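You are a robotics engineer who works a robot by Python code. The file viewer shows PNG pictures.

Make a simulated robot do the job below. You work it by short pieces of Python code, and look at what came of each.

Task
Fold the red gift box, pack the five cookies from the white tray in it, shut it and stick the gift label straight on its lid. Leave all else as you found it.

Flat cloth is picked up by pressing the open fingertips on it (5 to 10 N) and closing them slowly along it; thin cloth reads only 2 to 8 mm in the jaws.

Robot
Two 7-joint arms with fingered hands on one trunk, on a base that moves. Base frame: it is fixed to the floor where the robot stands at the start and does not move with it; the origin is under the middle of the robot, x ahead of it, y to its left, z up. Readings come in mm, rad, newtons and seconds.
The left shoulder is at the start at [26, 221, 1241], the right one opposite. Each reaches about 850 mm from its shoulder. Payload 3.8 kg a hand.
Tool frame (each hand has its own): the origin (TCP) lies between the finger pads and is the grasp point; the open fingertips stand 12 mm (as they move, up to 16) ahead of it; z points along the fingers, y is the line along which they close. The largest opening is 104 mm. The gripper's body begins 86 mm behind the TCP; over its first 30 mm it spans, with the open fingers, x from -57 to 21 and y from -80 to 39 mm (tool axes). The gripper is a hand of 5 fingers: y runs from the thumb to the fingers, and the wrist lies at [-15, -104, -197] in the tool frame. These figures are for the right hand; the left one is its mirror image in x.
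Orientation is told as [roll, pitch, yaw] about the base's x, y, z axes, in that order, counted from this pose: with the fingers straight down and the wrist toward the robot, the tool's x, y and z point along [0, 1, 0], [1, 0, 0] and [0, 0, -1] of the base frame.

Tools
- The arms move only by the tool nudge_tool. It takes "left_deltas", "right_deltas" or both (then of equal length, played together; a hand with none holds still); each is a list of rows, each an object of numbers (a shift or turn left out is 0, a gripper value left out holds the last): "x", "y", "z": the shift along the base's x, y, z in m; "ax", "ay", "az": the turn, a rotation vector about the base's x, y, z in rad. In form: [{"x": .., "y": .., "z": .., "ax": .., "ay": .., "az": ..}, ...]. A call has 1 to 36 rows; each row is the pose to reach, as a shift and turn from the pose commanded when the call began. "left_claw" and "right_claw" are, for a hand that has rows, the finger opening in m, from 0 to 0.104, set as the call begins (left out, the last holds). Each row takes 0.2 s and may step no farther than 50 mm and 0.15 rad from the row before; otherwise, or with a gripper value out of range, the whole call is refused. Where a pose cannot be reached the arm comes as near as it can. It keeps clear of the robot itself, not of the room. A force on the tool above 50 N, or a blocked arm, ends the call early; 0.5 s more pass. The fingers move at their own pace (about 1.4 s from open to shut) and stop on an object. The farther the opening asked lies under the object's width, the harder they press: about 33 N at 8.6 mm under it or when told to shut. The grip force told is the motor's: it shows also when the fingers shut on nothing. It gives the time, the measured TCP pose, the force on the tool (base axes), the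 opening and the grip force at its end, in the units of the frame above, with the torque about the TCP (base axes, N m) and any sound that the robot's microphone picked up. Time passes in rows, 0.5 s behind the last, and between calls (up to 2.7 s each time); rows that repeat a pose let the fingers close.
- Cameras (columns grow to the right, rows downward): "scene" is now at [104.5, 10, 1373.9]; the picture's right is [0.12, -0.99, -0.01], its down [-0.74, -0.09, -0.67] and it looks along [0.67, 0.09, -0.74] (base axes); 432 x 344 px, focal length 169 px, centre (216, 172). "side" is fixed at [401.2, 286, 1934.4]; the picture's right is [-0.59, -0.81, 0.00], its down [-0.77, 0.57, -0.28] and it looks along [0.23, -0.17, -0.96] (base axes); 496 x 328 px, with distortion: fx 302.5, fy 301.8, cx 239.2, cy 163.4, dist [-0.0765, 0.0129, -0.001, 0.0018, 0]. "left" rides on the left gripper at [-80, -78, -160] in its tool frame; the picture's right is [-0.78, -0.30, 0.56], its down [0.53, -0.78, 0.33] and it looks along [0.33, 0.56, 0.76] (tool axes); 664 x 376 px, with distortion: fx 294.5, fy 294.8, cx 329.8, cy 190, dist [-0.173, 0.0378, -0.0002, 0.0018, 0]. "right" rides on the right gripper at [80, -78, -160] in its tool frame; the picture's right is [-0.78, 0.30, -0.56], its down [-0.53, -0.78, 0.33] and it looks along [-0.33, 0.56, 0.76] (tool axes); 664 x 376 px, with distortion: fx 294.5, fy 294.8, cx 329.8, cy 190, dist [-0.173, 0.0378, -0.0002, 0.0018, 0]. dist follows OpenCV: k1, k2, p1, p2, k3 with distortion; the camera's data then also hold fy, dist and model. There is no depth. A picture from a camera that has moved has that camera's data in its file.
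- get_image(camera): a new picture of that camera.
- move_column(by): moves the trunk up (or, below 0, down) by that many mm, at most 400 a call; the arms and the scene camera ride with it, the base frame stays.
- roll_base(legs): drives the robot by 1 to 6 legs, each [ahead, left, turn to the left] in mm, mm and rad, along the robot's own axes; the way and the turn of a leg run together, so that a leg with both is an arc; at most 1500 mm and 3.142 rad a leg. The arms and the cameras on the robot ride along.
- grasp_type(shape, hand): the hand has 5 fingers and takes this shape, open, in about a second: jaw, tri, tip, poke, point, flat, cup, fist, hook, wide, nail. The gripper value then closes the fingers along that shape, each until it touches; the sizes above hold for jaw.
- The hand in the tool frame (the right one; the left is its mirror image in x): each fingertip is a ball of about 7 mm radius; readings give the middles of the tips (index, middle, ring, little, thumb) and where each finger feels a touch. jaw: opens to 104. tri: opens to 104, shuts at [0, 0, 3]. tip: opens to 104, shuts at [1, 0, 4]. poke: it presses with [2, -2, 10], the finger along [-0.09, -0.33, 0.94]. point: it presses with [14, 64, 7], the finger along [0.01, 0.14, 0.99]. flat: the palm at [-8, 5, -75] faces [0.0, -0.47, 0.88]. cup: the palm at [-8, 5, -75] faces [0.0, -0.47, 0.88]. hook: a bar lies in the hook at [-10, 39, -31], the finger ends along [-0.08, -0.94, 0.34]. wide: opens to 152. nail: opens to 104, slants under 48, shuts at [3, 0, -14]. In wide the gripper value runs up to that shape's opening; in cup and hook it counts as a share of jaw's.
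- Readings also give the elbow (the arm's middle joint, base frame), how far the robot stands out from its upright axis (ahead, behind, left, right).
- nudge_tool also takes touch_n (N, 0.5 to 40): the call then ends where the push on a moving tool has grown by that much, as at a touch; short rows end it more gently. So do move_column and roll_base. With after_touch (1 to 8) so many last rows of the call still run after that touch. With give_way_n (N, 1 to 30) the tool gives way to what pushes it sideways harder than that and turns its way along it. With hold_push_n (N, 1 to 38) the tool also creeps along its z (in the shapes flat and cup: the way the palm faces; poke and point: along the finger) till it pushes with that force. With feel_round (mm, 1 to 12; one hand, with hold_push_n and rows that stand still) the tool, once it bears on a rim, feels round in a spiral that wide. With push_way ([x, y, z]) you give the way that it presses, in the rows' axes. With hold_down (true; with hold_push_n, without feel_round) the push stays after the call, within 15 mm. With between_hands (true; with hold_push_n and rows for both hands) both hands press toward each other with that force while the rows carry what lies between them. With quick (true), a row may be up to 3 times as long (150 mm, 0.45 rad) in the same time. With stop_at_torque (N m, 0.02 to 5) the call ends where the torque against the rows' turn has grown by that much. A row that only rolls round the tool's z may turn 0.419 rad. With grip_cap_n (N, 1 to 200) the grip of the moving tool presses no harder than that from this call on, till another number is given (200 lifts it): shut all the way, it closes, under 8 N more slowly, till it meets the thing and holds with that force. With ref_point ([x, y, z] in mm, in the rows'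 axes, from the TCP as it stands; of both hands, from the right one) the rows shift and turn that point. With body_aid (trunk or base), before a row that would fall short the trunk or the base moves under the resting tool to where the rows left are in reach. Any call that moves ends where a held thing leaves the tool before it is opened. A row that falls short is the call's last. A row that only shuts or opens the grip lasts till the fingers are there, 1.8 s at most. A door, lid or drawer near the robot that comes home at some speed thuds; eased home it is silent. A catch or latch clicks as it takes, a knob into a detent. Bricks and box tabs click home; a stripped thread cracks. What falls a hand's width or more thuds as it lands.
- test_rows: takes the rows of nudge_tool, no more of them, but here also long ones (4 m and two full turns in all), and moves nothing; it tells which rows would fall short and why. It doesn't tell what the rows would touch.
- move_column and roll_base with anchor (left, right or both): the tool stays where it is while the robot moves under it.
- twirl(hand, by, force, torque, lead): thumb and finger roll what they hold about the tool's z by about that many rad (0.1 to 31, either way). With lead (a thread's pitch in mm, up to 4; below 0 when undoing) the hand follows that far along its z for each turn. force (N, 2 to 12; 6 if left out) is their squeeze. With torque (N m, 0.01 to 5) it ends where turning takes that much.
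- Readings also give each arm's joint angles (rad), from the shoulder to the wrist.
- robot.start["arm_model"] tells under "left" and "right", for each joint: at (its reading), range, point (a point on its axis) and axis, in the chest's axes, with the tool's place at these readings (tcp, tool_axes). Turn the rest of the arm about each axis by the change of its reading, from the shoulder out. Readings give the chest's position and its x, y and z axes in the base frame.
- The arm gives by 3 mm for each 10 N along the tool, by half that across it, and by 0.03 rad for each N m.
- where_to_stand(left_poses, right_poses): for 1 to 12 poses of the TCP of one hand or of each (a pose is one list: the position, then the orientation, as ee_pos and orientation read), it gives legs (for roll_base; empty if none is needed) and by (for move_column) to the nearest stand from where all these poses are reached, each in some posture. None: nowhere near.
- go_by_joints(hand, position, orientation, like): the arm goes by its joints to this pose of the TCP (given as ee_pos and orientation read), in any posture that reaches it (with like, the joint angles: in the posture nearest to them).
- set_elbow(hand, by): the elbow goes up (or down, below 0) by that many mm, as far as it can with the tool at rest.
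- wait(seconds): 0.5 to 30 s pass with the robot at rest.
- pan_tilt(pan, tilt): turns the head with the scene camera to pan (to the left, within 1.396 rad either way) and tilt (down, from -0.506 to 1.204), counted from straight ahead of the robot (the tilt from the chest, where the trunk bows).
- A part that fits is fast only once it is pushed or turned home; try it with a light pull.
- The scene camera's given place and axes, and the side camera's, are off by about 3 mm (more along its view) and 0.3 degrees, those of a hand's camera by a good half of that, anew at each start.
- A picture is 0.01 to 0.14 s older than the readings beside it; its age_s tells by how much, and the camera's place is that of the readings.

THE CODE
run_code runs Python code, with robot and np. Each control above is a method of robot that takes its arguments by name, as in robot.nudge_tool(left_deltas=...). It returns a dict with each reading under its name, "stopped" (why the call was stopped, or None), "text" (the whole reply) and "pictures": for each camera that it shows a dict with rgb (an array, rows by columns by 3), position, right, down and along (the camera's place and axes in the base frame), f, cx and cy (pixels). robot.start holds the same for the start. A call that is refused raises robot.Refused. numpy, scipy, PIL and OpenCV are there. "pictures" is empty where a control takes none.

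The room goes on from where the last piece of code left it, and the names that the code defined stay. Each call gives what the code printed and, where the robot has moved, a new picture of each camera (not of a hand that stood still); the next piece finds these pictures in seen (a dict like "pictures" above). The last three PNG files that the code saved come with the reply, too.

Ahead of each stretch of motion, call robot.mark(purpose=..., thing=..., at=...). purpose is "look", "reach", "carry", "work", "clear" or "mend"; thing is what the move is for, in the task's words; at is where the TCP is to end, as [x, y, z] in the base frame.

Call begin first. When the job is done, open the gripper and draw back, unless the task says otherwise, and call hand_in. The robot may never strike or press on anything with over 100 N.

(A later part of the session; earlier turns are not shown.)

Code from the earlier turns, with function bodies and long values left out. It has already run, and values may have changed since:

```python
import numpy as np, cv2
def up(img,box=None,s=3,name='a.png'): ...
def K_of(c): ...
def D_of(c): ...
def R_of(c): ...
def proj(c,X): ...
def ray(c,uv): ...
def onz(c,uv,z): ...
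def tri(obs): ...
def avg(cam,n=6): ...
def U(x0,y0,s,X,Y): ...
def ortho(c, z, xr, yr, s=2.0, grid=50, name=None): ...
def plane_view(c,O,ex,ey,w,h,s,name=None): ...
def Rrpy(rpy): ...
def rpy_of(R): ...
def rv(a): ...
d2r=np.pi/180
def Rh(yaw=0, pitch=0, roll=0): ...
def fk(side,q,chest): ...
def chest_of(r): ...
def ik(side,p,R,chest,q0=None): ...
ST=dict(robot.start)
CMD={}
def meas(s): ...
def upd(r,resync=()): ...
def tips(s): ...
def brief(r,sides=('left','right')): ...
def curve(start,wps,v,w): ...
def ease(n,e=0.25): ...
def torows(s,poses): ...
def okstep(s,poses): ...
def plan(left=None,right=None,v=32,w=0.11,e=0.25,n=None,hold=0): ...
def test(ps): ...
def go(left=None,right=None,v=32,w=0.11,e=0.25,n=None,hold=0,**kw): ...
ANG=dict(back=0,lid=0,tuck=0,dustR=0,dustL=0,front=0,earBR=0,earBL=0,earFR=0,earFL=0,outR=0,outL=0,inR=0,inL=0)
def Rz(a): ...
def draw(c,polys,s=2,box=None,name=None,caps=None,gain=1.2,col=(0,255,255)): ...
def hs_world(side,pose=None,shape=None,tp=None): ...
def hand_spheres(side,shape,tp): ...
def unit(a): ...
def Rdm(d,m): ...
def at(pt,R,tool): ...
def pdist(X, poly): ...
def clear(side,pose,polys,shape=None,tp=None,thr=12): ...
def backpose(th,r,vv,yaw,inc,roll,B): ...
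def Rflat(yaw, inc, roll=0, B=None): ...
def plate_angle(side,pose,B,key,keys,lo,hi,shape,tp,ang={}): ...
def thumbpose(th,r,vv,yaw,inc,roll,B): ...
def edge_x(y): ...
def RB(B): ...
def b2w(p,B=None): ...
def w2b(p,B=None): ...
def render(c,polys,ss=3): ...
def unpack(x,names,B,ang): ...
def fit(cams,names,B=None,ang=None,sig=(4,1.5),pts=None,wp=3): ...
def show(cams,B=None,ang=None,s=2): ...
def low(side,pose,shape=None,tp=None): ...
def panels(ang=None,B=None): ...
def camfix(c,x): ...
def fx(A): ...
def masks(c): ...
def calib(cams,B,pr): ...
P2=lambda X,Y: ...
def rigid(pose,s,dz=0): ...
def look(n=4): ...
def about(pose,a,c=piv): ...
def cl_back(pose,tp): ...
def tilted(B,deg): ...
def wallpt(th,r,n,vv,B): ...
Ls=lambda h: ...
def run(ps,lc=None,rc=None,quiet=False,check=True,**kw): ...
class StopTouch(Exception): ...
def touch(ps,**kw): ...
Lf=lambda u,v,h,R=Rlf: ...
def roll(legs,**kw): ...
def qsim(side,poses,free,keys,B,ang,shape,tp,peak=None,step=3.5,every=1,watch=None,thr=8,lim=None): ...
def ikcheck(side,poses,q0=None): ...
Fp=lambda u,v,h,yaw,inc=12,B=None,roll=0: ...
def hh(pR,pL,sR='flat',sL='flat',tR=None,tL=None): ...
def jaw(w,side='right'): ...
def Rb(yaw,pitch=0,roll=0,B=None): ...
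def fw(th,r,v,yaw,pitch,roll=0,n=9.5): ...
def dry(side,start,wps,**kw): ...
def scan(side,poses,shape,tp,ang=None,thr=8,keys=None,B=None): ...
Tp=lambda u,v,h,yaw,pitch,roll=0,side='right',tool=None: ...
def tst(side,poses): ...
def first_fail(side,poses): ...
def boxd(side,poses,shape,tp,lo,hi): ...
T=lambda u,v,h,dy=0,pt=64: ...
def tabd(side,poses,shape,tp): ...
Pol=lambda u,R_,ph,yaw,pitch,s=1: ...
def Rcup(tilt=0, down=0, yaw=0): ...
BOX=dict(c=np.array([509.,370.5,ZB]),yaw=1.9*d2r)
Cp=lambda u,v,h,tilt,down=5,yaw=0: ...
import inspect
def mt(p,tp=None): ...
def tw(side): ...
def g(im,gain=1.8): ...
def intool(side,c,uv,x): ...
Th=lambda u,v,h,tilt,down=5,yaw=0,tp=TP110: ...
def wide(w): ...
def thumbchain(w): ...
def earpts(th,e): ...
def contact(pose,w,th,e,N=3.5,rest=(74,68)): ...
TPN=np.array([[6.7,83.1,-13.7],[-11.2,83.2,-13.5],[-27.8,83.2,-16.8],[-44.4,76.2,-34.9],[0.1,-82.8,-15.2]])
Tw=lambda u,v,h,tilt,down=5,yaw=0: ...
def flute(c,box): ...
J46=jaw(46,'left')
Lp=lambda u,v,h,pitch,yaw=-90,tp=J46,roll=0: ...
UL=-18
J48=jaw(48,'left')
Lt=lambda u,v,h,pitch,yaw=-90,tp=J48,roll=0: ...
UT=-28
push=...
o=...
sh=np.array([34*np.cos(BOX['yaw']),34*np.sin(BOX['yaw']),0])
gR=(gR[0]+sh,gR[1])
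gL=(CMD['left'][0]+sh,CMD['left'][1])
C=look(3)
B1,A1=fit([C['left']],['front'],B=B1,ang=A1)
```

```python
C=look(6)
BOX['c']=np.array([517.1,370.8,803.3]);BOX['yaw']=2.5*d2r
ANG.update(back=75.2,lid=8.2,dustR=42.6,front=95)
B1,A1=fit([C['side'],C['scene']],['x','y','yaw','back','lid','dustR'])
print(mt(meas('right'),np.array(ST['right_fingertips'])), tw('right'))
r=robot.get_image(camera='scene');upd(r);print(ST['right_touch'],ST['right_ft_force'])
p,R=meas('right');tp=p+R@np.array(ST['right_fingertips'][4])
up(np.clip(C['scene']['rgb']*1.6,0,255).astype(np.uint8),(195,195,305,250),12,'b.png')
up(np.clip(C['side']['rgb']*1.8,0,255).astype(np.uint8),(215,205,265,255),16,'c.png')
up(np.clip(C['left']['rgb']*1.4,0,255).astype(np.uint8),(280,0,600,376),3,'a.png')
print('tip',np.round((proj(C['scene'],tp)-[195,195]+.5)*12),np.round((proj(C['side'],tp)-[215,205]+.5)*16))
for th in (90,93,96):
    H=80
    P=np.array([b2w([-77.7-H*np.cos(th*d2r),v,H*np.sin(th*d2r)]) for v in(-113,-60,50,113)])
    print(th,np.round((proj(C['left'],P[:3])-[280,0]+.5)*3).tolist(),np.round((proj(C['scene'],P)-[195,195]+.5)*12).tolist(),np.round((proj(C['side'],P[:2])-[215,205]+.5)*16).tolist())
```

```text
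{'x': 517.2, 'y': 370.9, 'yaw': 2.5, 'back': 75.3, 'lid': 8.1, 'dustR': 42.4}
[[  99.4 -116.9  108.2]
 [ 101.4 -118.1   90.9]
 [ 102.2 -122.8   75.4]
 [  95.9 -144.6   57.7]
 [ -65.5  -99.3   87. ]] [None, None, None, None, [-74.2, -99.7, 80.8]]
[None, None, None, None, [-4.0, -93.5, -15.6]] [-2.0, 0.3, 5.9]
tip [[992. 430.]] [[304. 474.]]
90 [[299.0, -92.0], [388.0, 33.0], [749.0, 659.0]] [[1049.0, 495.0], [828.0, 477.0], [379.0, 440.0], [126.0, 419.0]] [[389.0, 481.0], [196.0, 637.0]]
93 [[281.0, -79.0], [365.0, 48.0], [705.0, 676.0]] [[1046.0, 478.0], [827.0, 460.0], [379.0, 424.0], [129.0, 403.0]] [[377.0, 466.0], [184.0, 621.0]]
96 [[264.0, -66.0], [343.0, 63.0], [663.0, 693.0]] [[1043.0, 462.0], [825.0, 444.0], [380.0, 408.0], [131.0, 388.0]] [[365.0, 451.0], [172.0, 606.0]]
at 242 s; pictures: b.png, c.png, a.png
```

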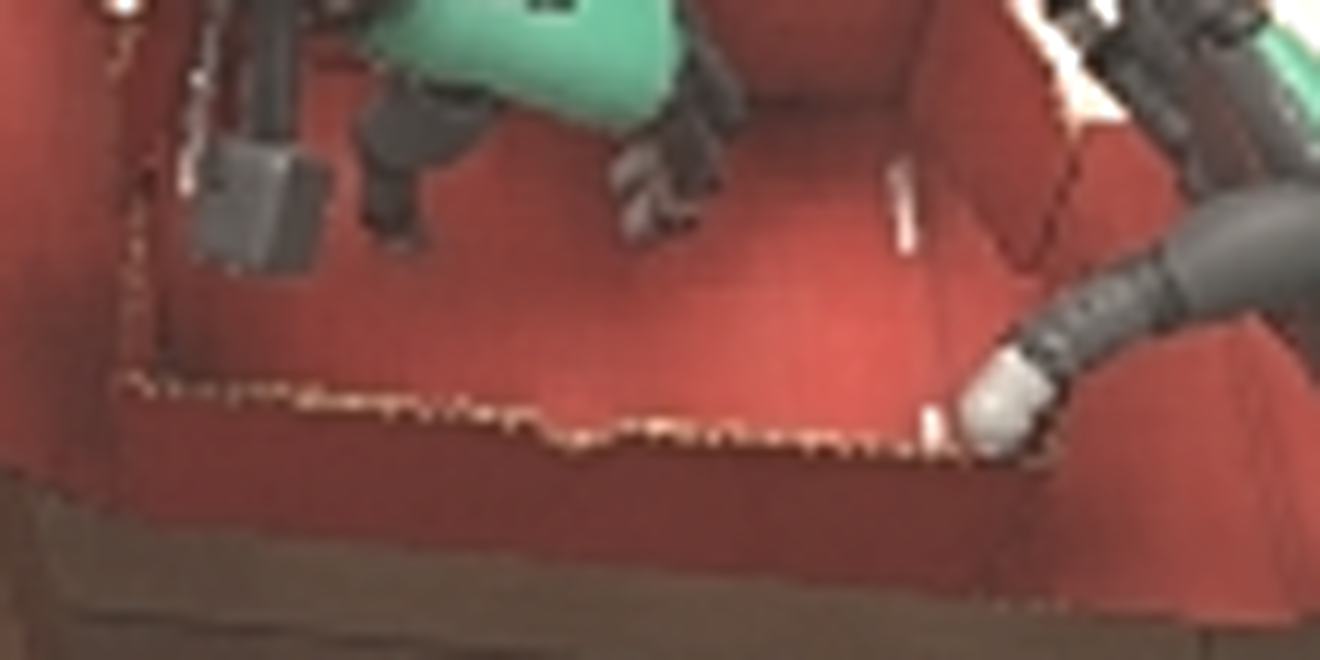

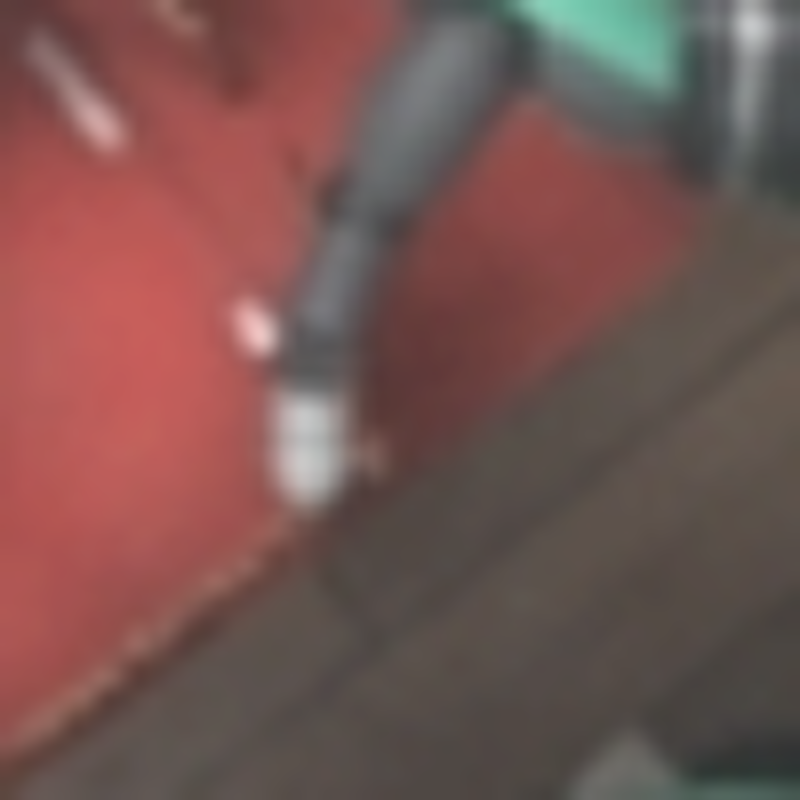

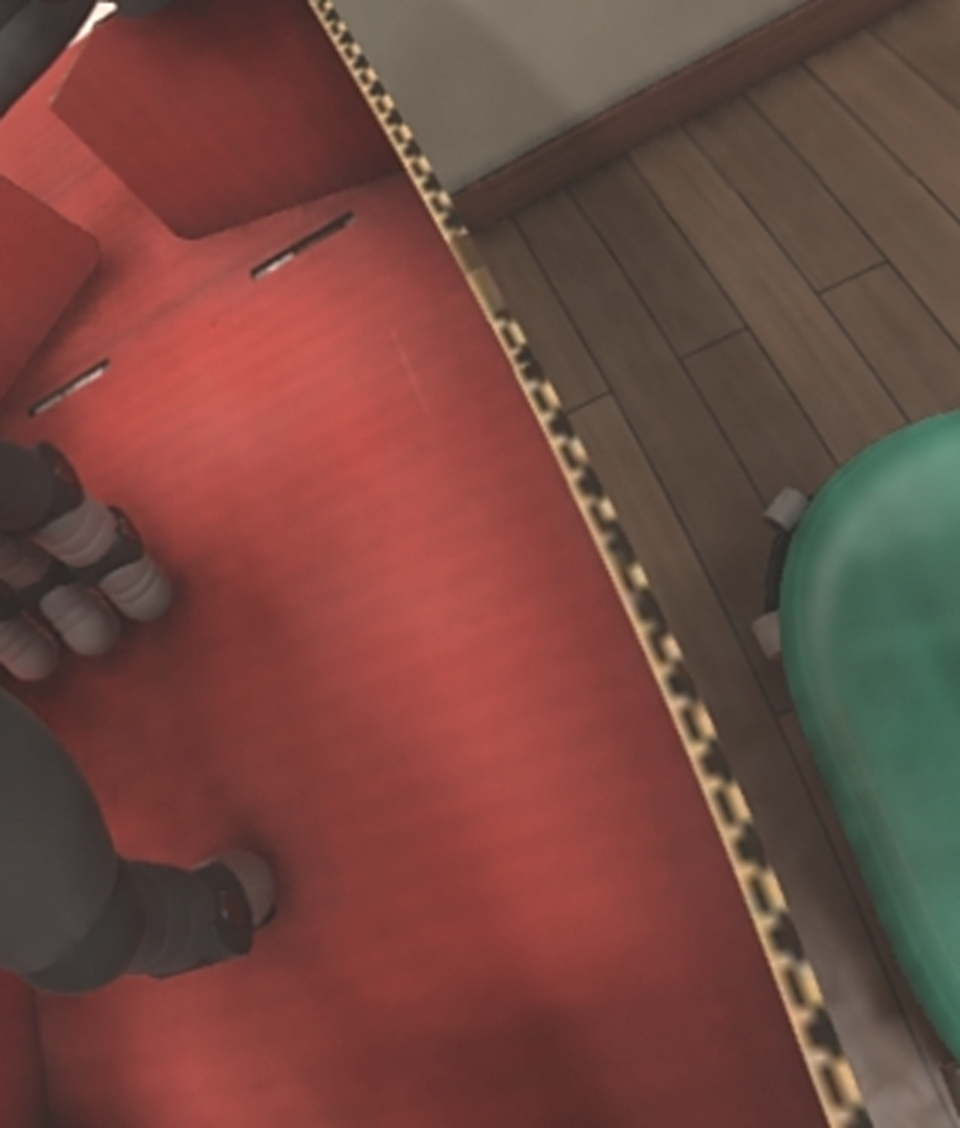

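```python
TL=np.array(ST['left_fingertips'],float)
print(mt(meas('left'),TL), w2b(meas('left')[0]))
for b,l in [(75,8),(84,8),(87,8),(87,11),(90,8)]:
    print(b,l,clear('left',meas('left'),panels(dict(back=b,lid=l)),'jaw',TL,25))
for yw,rl in [(-90,0),(-80,-8),(-80,8),(-90,8),(-90,-8)]:
    p=(meas('left')[0],Rb(yw,0,rl));print(yw,rl,mt(p,TL)[:,2],clear('left',p,panels(dict(back=87,lid=9)),'jaw',TL,25))
```

```text
[[ 24.9 -28.5   7.3]
 [ 41.8 -26.3   7.1]
 [ 57.3 -24.7  11.1]
 [ 72.6 -23.9  23. ]
 [ 16.6  44.1   8.4]] [24.86  7.72 11.4 ]
75 8 {'base': (-0.4, 24), 'back': (3.4, 54), 'lid': (10.7, 55)}
84 8 {'base': (-0.4, 24), 'back': (-1.5, 55), 'lid': (-3.4, 55), 'tuck': (24.2, 73), 'dustL': (18.5, 73)}
87 8 {'base': (-0.4, 24), 'back': (-5.4, 55), 'lid': (-8.2, 55), 'tuck': (13.3, 73), 'dustL': (7.4, 73)}
87 11 {'base': (-0.4, 24), 'back': (-5.4, 55), 'lid': (-8.6, 55), 'tuck': (6.3, 73), 'dustL': (0.6, 73)}
90 8 {'base': (-0.4, 24), 'back': (-8.7, 55), 'lid': (-12.9, 55), 'tuck': (2.8, 73), 'dustL': (-3.7, 73)}
-90 0 [ 7.1  6.9 10.8 22.6  8.6] {'base': (-0.6, 24), 'back': (-4.9, 55), 'lid': (-12.8, 73), 'tuck': (-4.0, 73), 'dustL': (-13.0, 73)}
-80 -8 [ 8.   5.4  7.1 16.7  8.9] {'base': (-2.1, 24), 'back': (-15.6, 55), 'lid': (-19.1, 73), 'tuck': (-4.3, 73), 'dustL': (-21.1, 73)}
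-80 8 [ 6.3  8.5 14.5 28.3  8.3] {'base': (-1.2, 9), 'back': (0.7, 54), 'lid': (1.9, 55)}
-90 8 [ 6.3  8.5 14.5 28.3  8.3] {'base': (-1.2, 9), 'back': (6.9, 54), 'lid': (3.3, 55), 'tuck': (18.4, 73), 'dustL': (14.4, 73)}
-90 -8 [ 8.   5.4  7.1 16.7  8.9] {'base': (-2.1, 24), 'back': (-16.7, 55), 'lid': (-37.6, 73), 'tuck': (-10.9, 73), 'dustL': (-39.7, 73)}
at 242 s; pictures: none, as the robot has not moved
```

```python
print(mt(CMD['right'],TPN)[4])
R_=[Tw(-69,-100.5,82.6,-6.5,5,-8),Tw(-77,-101,82.8,-6.7,5.5,-9),Tw(-85,-101,88.5,-7,6,-9.5),Tw(-94.5,-101,88.5,-7.3,7,-9.5),Tw(-94.5,-101,83.8,-7.5,8,-9.5),
    Tw(-90.5,-101,83.2,-7,9.5,-9),Tw(-83.5,-101,83.2,-6.7,11.5,-8),Tw(-78,-101,83.2,-6.5,13,-6),Tw(-77,-101,83.2,-6,14,-2.7),Tw(-77,-101,83.2,-2,14,-1.5)]
for p in R_[4:]: print(mt(p,TPN)[:3].tolist())
e=np.array([np.cos(BOX['yaw']),np.sin(BOX['yaw']),0]);p0,R0=CMD['left']
L_=[(p0-e*11+[0,0,0.5],R0),(p0-e*23+[0,0,0.3],R0)]+[(p0-e*24+[0,0,-0.7],R0)]*8
robot.mark(purpose='mend',thing='red gift box',at=np.round(R_[-1][0]).tolist())
r=run({'left':L_,'right':R_})
print(mt(meas('right'),np.array(ST['right_fingertips'])), tw('right'))
C=look(3)
B1,A1=fit([C['side'],C['scene']],['x','y','yaw','back','lid','dustR'],ang=dict(back=86,lid=8))
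B1,A1=fit([C['left']],['front'],B=B1,ang=A1)
show(C,B1,A1)
```

```text
[-63.  -99.9  82.3]
[[67.8, -122.7, 111.5], [69.8, -125.3, 93.9], [71.0, -131.2, 78.1]]
[[72.3, -120.8, 109.4], [74.1, -123.9, 91.8], [75.2, -130.1, 76.1]]
[[79.8, -117.3, 108.3], [81.5, -120.9, 90.8], [82.5, -127.6, 75.3]]
[[85.9, -111.0, 107.6], [87.7, -115.0, 90.2], [88.8, -122.1, 74.9]]
[[87.5, -101.5, 106.0], [89.2, -105.7, 88.7], [90.6, -113.0, 73.5]]
[[88.6, -100.9, 94.9], [89.2, -105.0, 77.5], [89.6, -112.3, 62.2]]
t 244.9 stopped: None
  left pos [521.3 378.8 814.4] rpy [0.01, -0.008, -1.362] F [2.6, -1.4, 9.0] M [0.1, -0.04, -0.04] w 56.7 g 0.9 cmd-meas [-2.59 -1.11  0.7 ]
  right pos [526.7 282.4 887.6] rpy [1.327, -0.03, 0.025] F [-0.1, -0.1, 4.0] M [-0.07, 0.31, -0.08] w 151.8 g 0.1 cmd-meas [ 0.35  1.   -2.07]
   | left_touch: [[-9.0, 38.0, 12.4], [7.2, 35.1, 12.9], -, -, [-1.5, -41.2, 11.4]]
   | right_touch: [[6.5, 74.8, -17.7], -, -, -, [-5.0, -92.5, -15.9]]
   | left joints allow a turn about the tool's z of: [2.793, -2.094]
   | right joints allow a turn about the tool's z of: [3.316, -2.618]
[[  30.5 -122.6   11.3]
 [  13.6 -122.7    6.8]
 [  -2.  -126.3    4.2]
 [ -22.4 -145.7   10.1]
 [ -14.1  -82.9  167. ]] [[28.8, -124.2, 19.8], None, None, None, [-21.0, -81.4, 174.1]]
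{'x': 517.6, 'y': 371.4, 'yaw': 3.2, 'back': 85.0, 'lid': 8.1, 'dustR': 43.8}
{'front': 89.9}
at 245 s; pictures: scene, right, left, side, left_o.png, right_o.png, fixed_o.png
```

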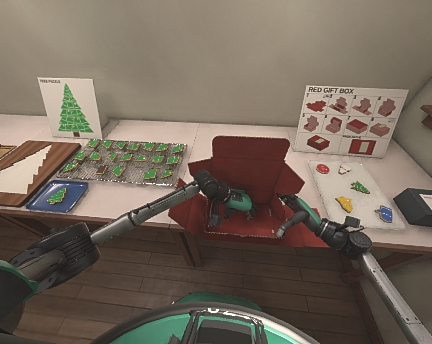

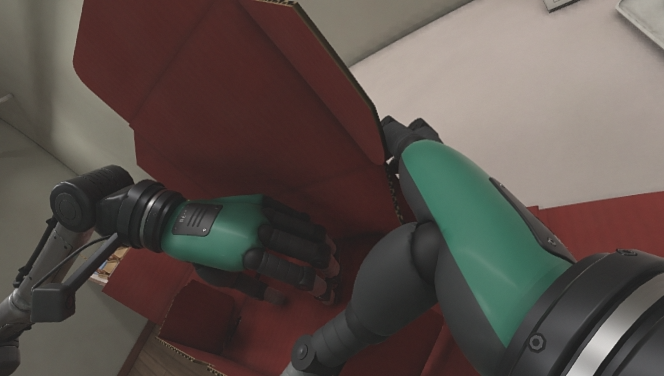

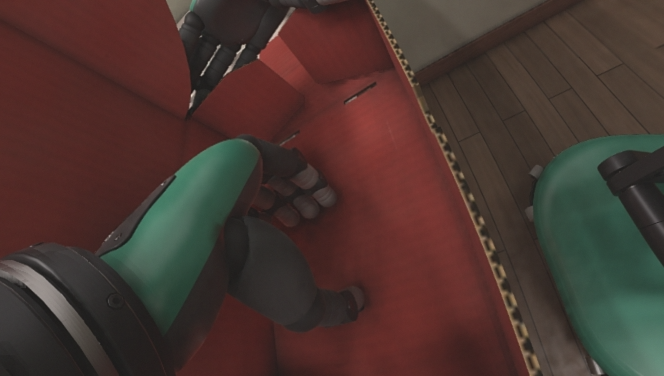

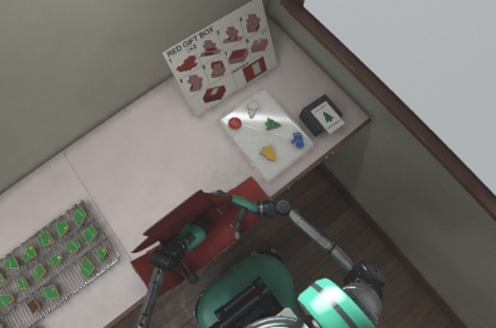

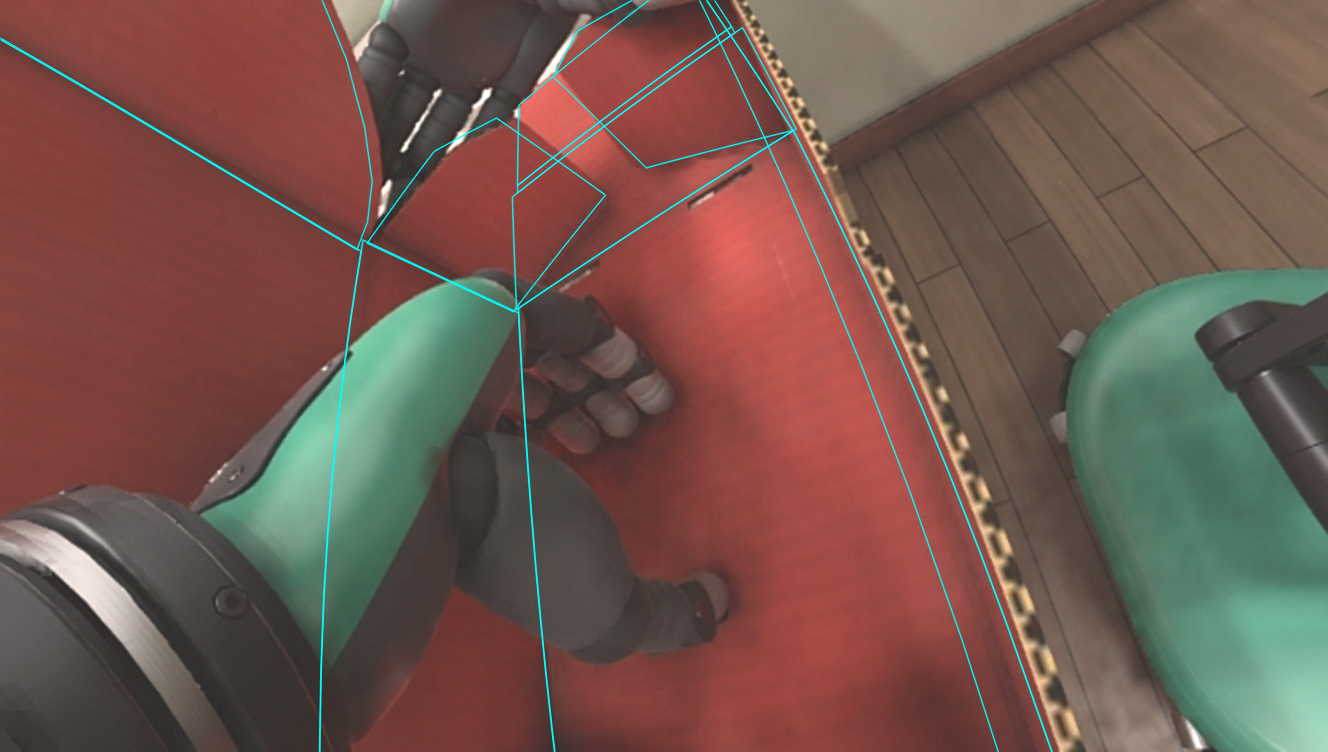

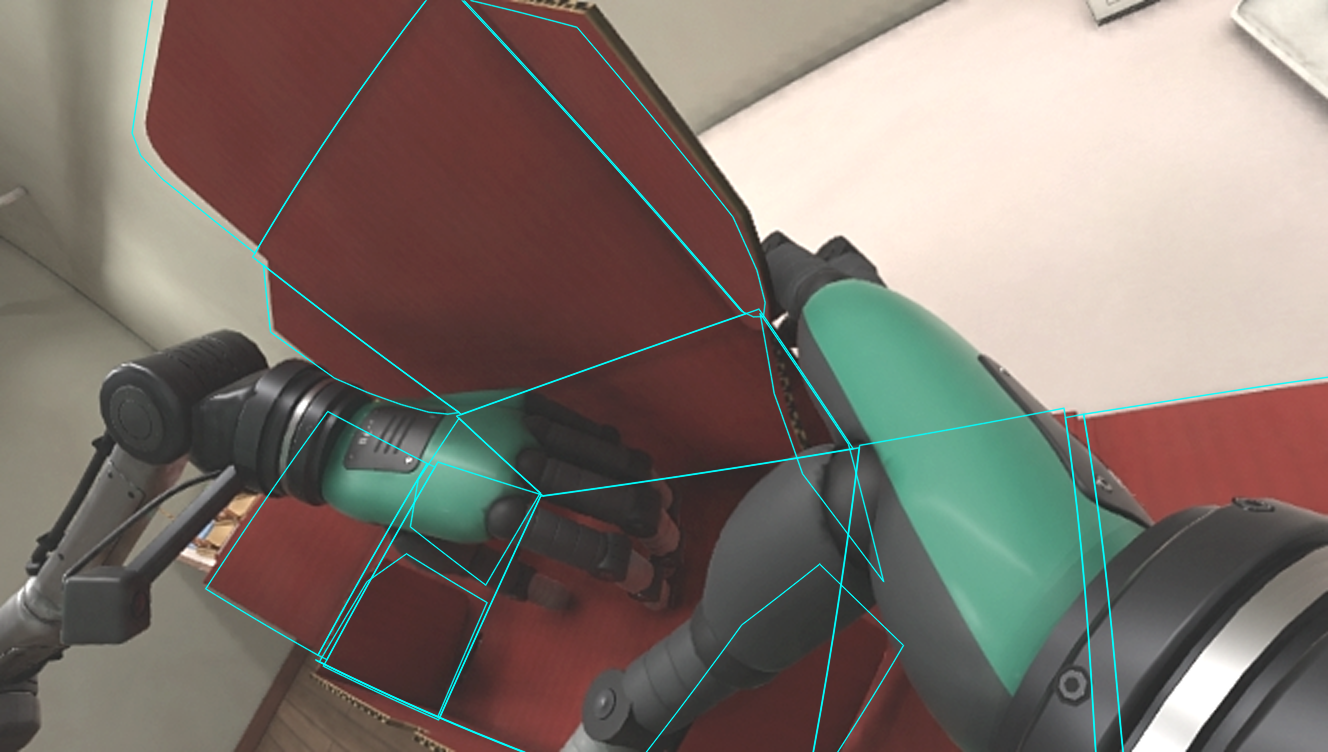

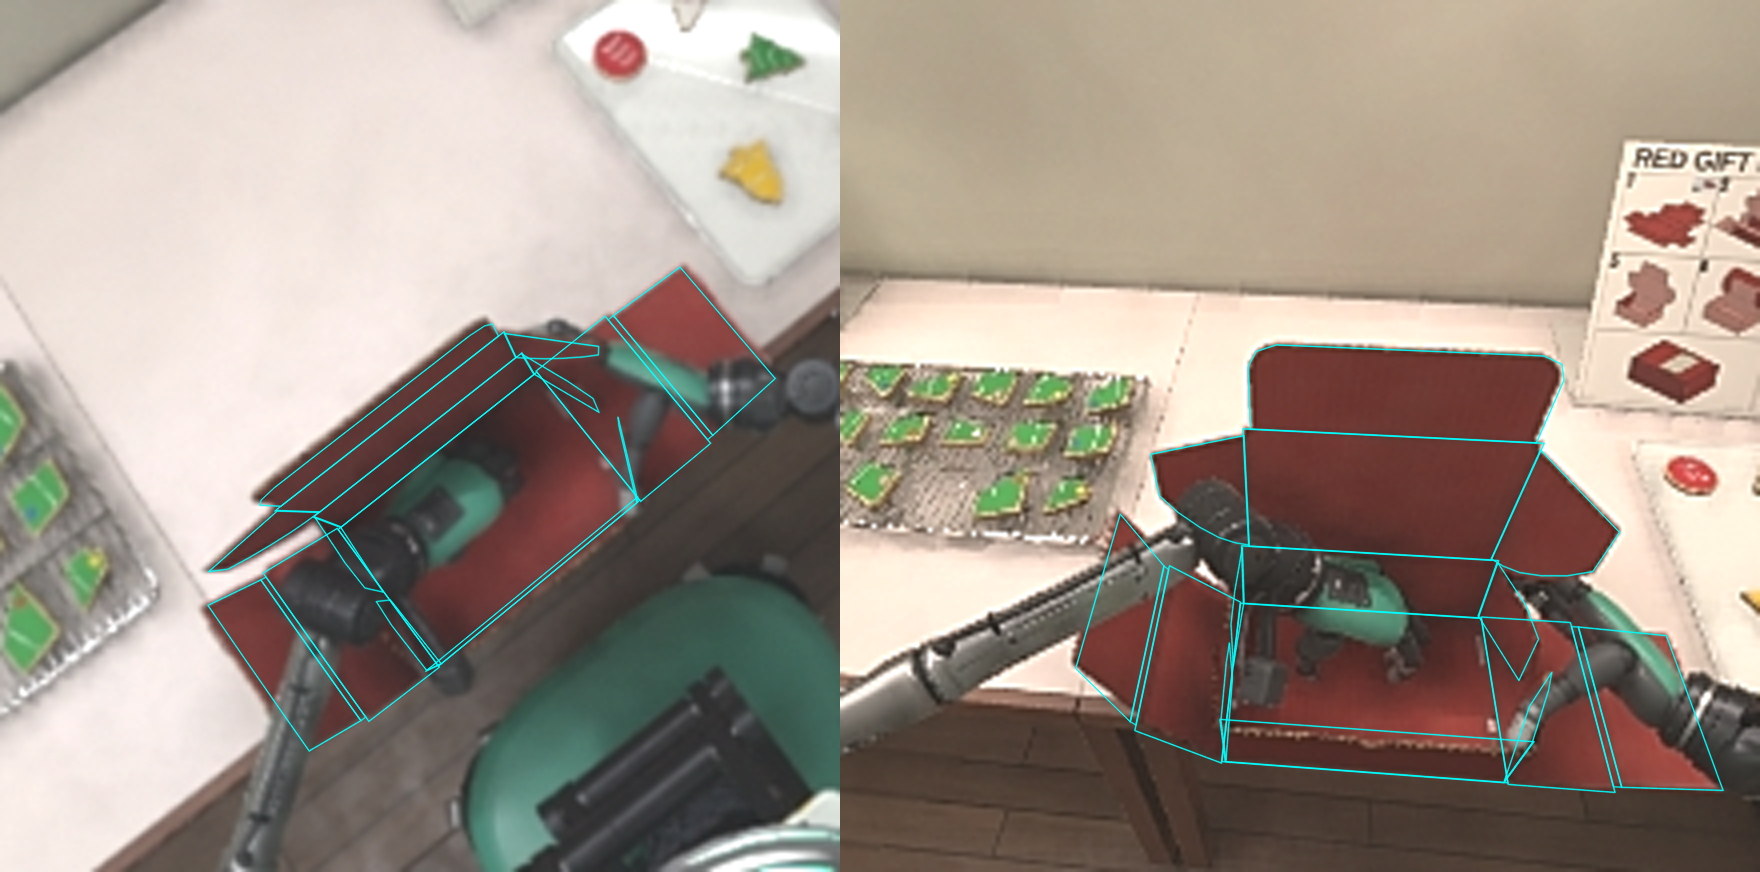

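```python
R0=np.array([[0,1,0],[1,0,0],[0,0,-1.]])
import types
def gnames(co):
    s=set(co.co_names)
    for k in co.co_consts:
        if isinstance(k,types.CodeType): s|=gnames(k)
    return s
G=globals();used={}
for n,f in list(G.items()):
    if isinstance(f,types.FunctionType) and f.__globals__ is G:
        for x in gnames(f.__code__):
            if x in G and not isinstance(G[x],(types.FunctionType,types.ModuleType,type)): used.setdefault(x,[]).append(n)
print({k:(v[:3],(np.round(G[k],2).tolist() if np.size(G[k])<4 and isinstance(G[k],(int,float,np.ndarray,tuple)) else type(G[k]).__name__)) if not isinstance(G[k],(dict,list)) else v[:2] for k,v in used.items()})
print([n for n,f in G.items() if isinstance(f,types.FunctionType)])
print(mt(meas('right'),np.array(ST['right_fingertips'])), tw('right'), CMD['right'][1].round(2), meas('right')[1].round(2))
```

```text
Traceback (most recent call last):
  File "code144", line 13, in <module>
    print({k:(v[:3],(np.round(G[k],2).tolist() if np.size(G[k])<4 and isinstance(G[k],(int,float,np.ndarray,tuple)) else type(G[k]).__name__)) if not isinstance(G[k],(dict,list)) else v[:2] for k,v in used.items()})
                                                  ^^^^^^^^^^^^^^^
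TypeError: '<' not supported between instances of 'function' and 'int'
at 245 s; pictures: none, as the robot has not moved
```

```python
for k_,v_ in used.items():
    x_=G[k_]
    print(k_,v_[:3], x_ if isinstance(x_,(int,float,tuple)) else (x_.shape if isinstance(x_,np.ndarray) else type(x_).__name__))
print([n for n,f in list(G.items()) if isinstance(f,types.FunctionType)])
print(mt(meas('right'),np.array(ST['right_fingertips'])), tw('right'), CMD['right'][1].round(2), meas('right')[1].round(2))
```

```text
robot ['avg', 'test', 'run'] Robot
R0 ['Rrpy', 'rpy_of', 'Rh'] (3, 3)
d2r ['Rh', 'panels', 'backpose'] 0.017453292519943295
AM ['fk', 'ik', 'ikcheck'] dict
r_ ['ik'] 44
x ['ik', 'qsim'] str
ST ['meas', 'upd', 'tips'] dict
CMD ['upd', 'brief', 'torows'] dict
LAST ['run', 'roll'] dict
BOX ['b2w', 'w2b', 'Rflat'] dict
HB ['panels', 'Pol'] 117.5
HW ['panels'] 84.0
HA ['panels', 'backpose', 'thumbpose'] 77.7
ANG ['panels', 'fit', 'qsim'] dict
MT ['backpose', 'Fp'] (3,)
TT ['thumbpose'] (3,)
ZT ['low', 'qsim', 'tabd'] 801.6
CF ['fx'] dict
c_new ['rigid'] (3,)
dyaw ['rigid'] -0.16929693744344995
c_old ['rigid'] (3,)
JLs ['Ls'] (5, 3)
Rs ['Ls'] (3, 3)
ZB ['Ls', 'tilted'] 803.3
ML ['Lf'] (3,)
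KK ['qsim'] dict
FLATL ['hh'] (5, 3)
FLAT ['hh'] (5, 3)
JO ['jaw', 'fw', 'Tp'] (5, 3)
JSR ['jaw'] (5, 3)
pk ['mins'] dict
pa ['mins'] list
WO ['Cp', 'wide'] (5, 3)
TPW ['mt'] (5, 3)
TPN ['Tw'] (5, 3)
['up', 'K_of', 'D_of', 'R_of', 'proj', 'ray', 'onz', 'tri', 'avg', 'U', 'ortho', 'plane_view', 'least_squares', 'Rrpy', 'rpy_of', 'rv', 'Rh', 'fk', 'chest_of', 'ik', 'meas', 'upd', 'tips', 'brief', 'curve', 'ease', 'torows', 'okstep', 'plan', 'test', 'run', 'go', 'Rz', 'b2w', 'w2b', 'panels', 'draw', 'hand_spheres', 'hs_world', 'unit', 'Rdm', 'at', 'pdist', 'clear', 'backpose', 'roll', 'Rflat', 'plate_angle', 'thumbpose', 'Lp', 'edge_x', 'RB', 'masks', 'render', 'unpack', 'fit', 'show', 'low', 'cR', 'camfix', 'calib', 'fx', 'P2', 'rigid', 'look', 'about', 'Ls', 'Rb', 'cl_back', 'tilted', 'wallpt', 'touch', 'Lf', 'qsim', 'ikcheck', 'Fp', 'hh', 'jaw', 'fw', 'dry', 'scan', 'Tp', 'tst', 'first_fail', 'mins', 'T', 'boxd', 'tabd', 'Pol', 'Rcup', 'Cp', 'mt', 'tw', 'g', 'intool', 'Th', 'wide', 'thumbchain', 'earpts', 'contact', 'Tw', 'flute', 'Lt', 'gnames']
[[  88.  -102.4   96.2]
 [  88.8 -106.1   79.2]
 [  88.8 -113.1   64.6]
 [  83.3 -137.9   51. ]
 [ -78.4 -102.1   85.5]] [[79.9, -105.7, 97.1], None, None, None, [-87.0, -103.6, 80.5]] [[-0.04  1.   -0.02]
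 [ 0.24  0.03  0.97]
 [ 0.97  0.03 -0.24]] [[-0.04  1.   -0.02]
 [ 0.24  0.02  0.97]
 [ 0.97  0.03 -0.24]]
at 245 s; pictures: none, as the robot has not moved
```

```python
C=look(4)
ANG.update(back=85.5,lid=8,dustR=43.8,front=86,earBR=74)
B1,A1=fit([C['side'],C['scene'],C['left']],['x','y','yaw','back','lid','front'],B={'c':np.array([517.3,371.2,803.3]),'yaw':2.8*d2r})
B1,A1=fit([C['side'],C['scene'],C['right']],['outL','inL'],B=B1,ang=A1)
BOX['c']=np.array([517.0,371.3,803.3]);BOX['yaw']=2.8*d2r
Lc=lambda u,v,h,pitch=0,yaw=-90,roll=0:(b2w([u,v,h]),Rb(yaw,pitch,roll))
wp=[Lc(-4,8,55,0,-81),Lc(-20,35,130,2,-83),Lc(-28,115,185,14,-86),Lc(-28,205,180,32,-89),Lt(UT,268,100,50)]
ps=plan(left=wp,v=40,w=0.12)['left'];print(len(ps),tst('left',ps))
scan('left',ps,'jaw',jaw(66,'left'),thr=25)
qs=ikcheck('left',ps+[Lt(UT,250,54,55),Lt(UT,178,70,55),Lt(UT,127,71,52),Lt(UT,126,68,24),Lt(UT,126,50,0)])
```

```text
{'x': 515.1, 'y': 371.7, 'yaw': 3.0, 'back': 88.4, 'lid': 2.6, 'front': 87.7}
{'outL': 41.3, 'inL': 33.2}
13 ok
   left 0 {'base': (17.1, 24), 'back': (23.0, 48), 'lid': (17.9, 55)}
   left 1 {'lid': (19.8, 55)}
   left 2 {'lid': (24.6, 55)}
   left 7 {'inL': (24.0, 69)}
   left 8 {'inL': (21.3, 69)}
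   left 11 {'inL': (21.3, 24)}
   left 12 {'inL': (11.8, 24)}
[(0.0, 0.76, 3), (0.0, 0.7, 3), (0.0, 0.61, 3), (0.0, 0.5, 3), (0.0, 0.42, 3), (0.0, 0.35, 3), (0.0, 0.35, 3), (0.0, 0.41, 3), (0.0, 0.5, 3), (0.0, 0.61, 3), (0.0, 0.56, 5), (0.0, 0.5, 5), (0.0, 0.47, 5), (0.0, 0.42, 5), (0.0, 0.56, 5), (0.0, 0.68, 5), (0.0, 0.6, 3), (0.0, 0.57, 3)]
at 245 s; pictures: scene, side
```

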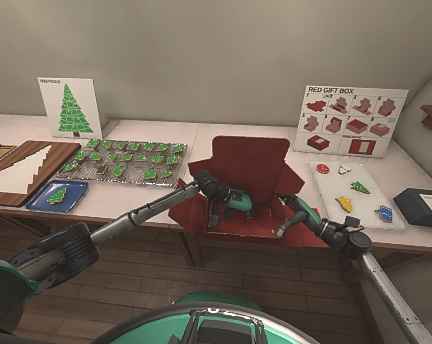

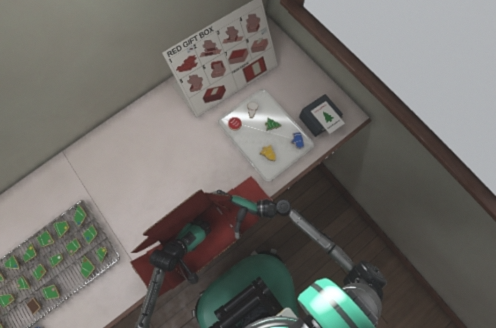

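```python
robot.mark(purpose='reach',thing='red gift box',at=np.round(ps[-1][0]).tolist())
r=run({'left':ps},lc=66)
brief(r,['right'])
print(mt(meas('right'),np.array(ST['right_fingertips'])), tw('right'))
C=look(3)
B1,A1=fit([C['side'],C['scene']],['x','y','yaw','back','lid','outL','inL'])
show(C,B1,A1)
```

```text
t 248.1 stopped: None
  left pos [476.1 619.9 925.5] rpy [-0.005, -0.867, -1.513] F [-0.1, 0.0, -0.4] M [0.02, 0.03, 0.01] w 63.0 g 0.2 cmd-meas [ 0.75 -0.89  3.95]
   | right_touch: [-, -, -, -, [-5.7, -92.0, -15.8]]
   | left joints allow a turn about the tool's z of: [1.745, -1.396]
t 248.1 stopped: None
  right pos [526.8 282.7 887.1] rpy [1.325, -0.022, 0.028] F [-1.0, 0.0, 3.5] M [-0.09, 0.35, 0.0] w 152.1 g 0.0 cmd-meas [ 0.25  0.7  -1.57]
   | right_touch: [-, -, -, -, [-5.7, -92.0, -15.8]]
   | left joints allow a turn about the tool's z of: [1.745, -1.396]
[[  87.2 -103.7   95. ]
 [  88.5 -106.5   78.1]
 [  88.3 -113.6   63.4]
 [  82.6 -138.4   50. ]
 [ -78.  -103.1   85.6]] [None, None, None, None, [-86.8, -103.8, 80.1]]
{'x': 515.3, 'y': 372.2, 'yaw': 3.1, 'back': 85.2, 'lid': 6.4, 'outL': 53.9, 'inL': 2.8}
at 248 s; pictures: scene, left, side, left_o.png, right_o.png, fixed_o.png
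```

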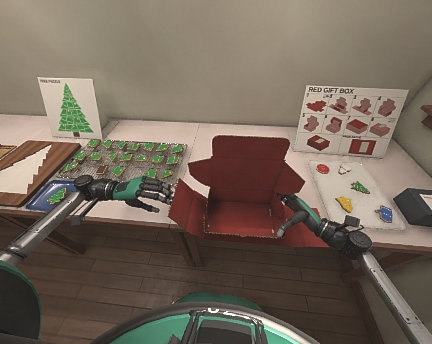

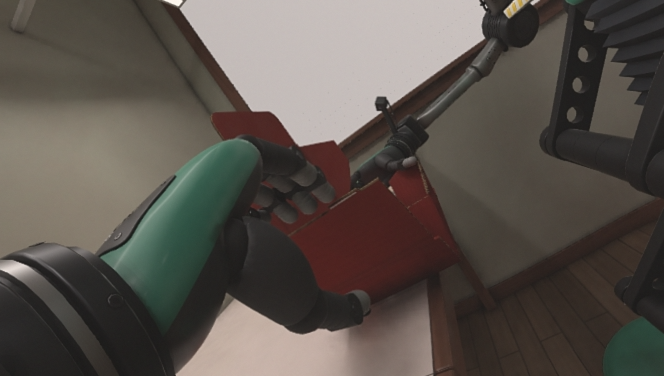

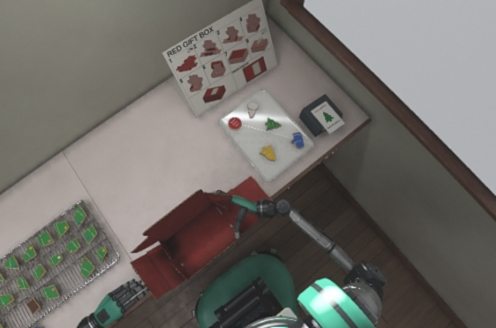

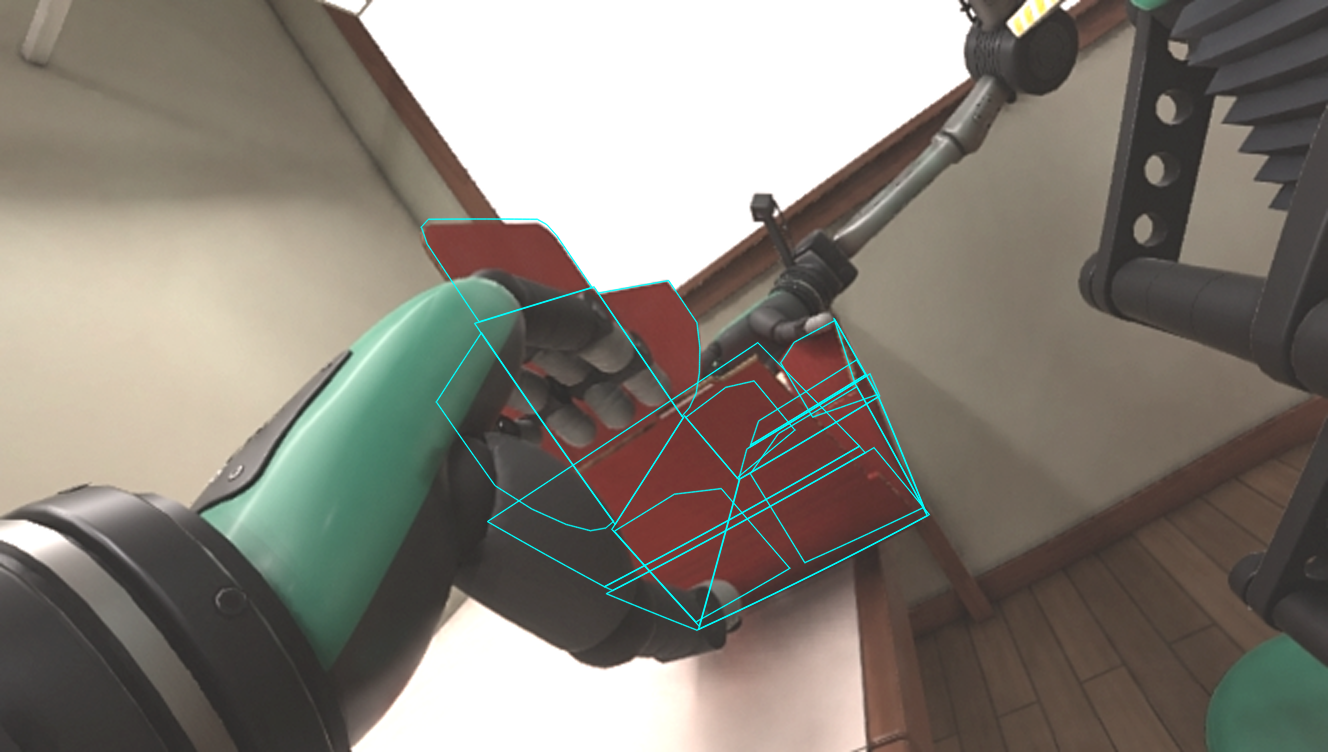

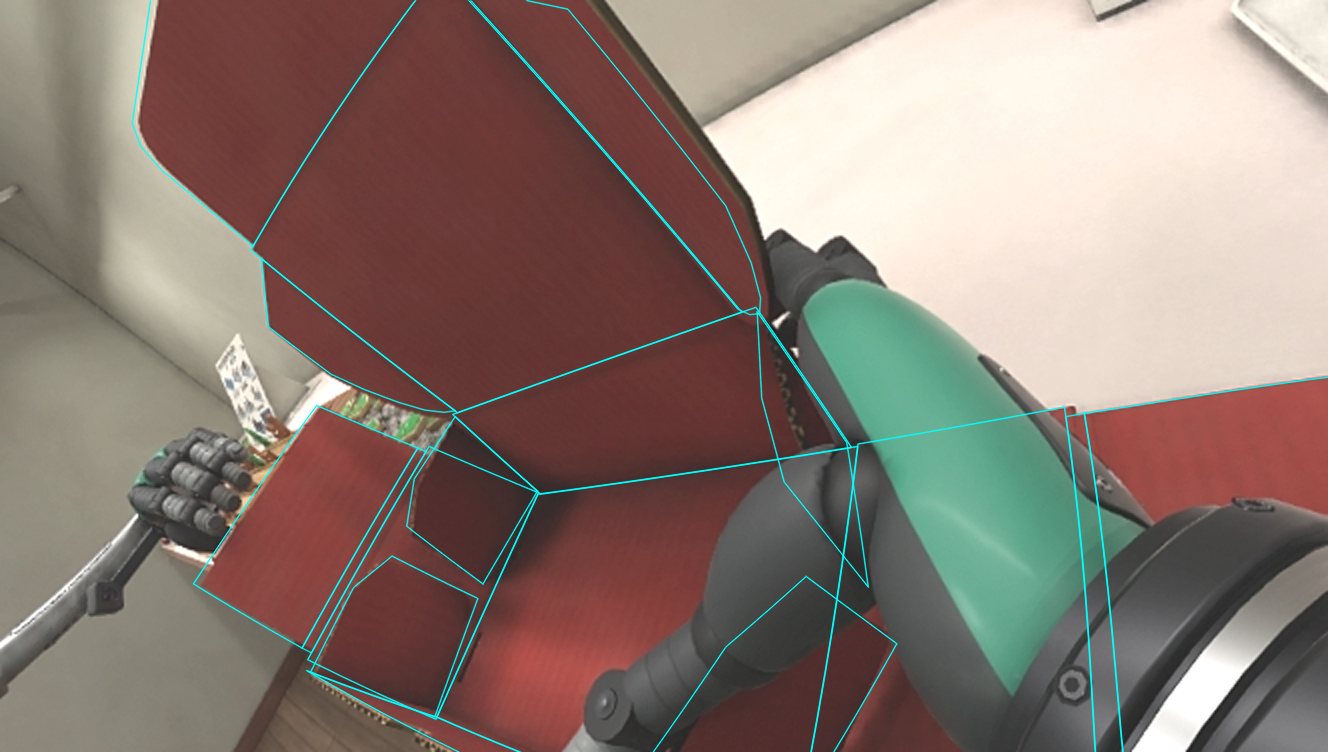

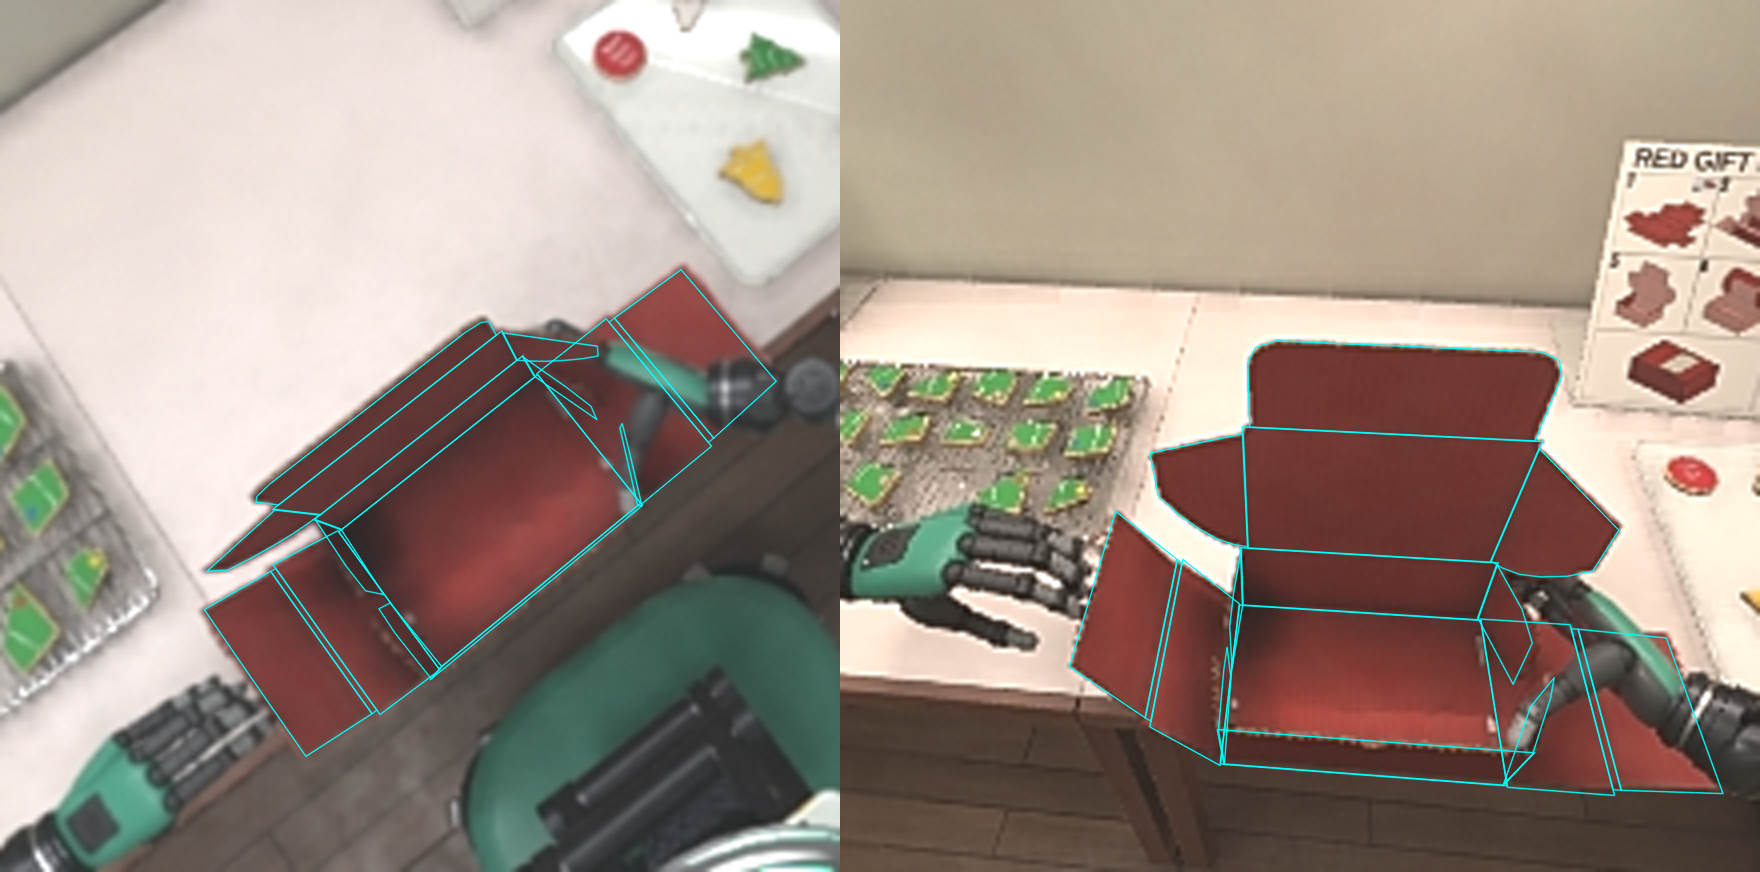

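```python
BOX['c']=np.array([515.5,372.0,803.3]);BOX['yaw']=3.05*d2r
ANG.update(back=86,lid=5.5,front=86.5,dustR=42)
B1,A1=fit([C['side'],C['scene'],C['left'],C['right']],['outL','inL'],ang=dict(outL=45,inL=20))
draw(C['left'],{k:v for k,v in panels(A1).items() if k in('outL','inL','brL','front')},5,box=(270,140,480,330),name='a.png',gain=2.2)
draw(C['scene'],{k:v for k,v in panels(A1).items() if k in('outL','inL','brL')},9,box=(130,160,240,260),name='b.png',gain=1.6)
print(np.round([w2b(p) for p in panels(A1)['inL']]), mt(meas('left'),np.array(ST['left_fingertips'])))
```

```text
{'outL': 45.8, 'inL': 17.9}
[[ 75. 181.  66.]
 [ 71. 217. 139.]
 [-71. 217. 139.]
 [-74. 181.  66.]] [[-31.9 220.4 149.7]
 [-14.7 221.3 149.4]
 [  0.4 223.8 152.5]
 [ 17.6 231.4 161.5]
 [-25.9 274.4  88.7]]
at 248 s; pictures: a.png, b.png
```

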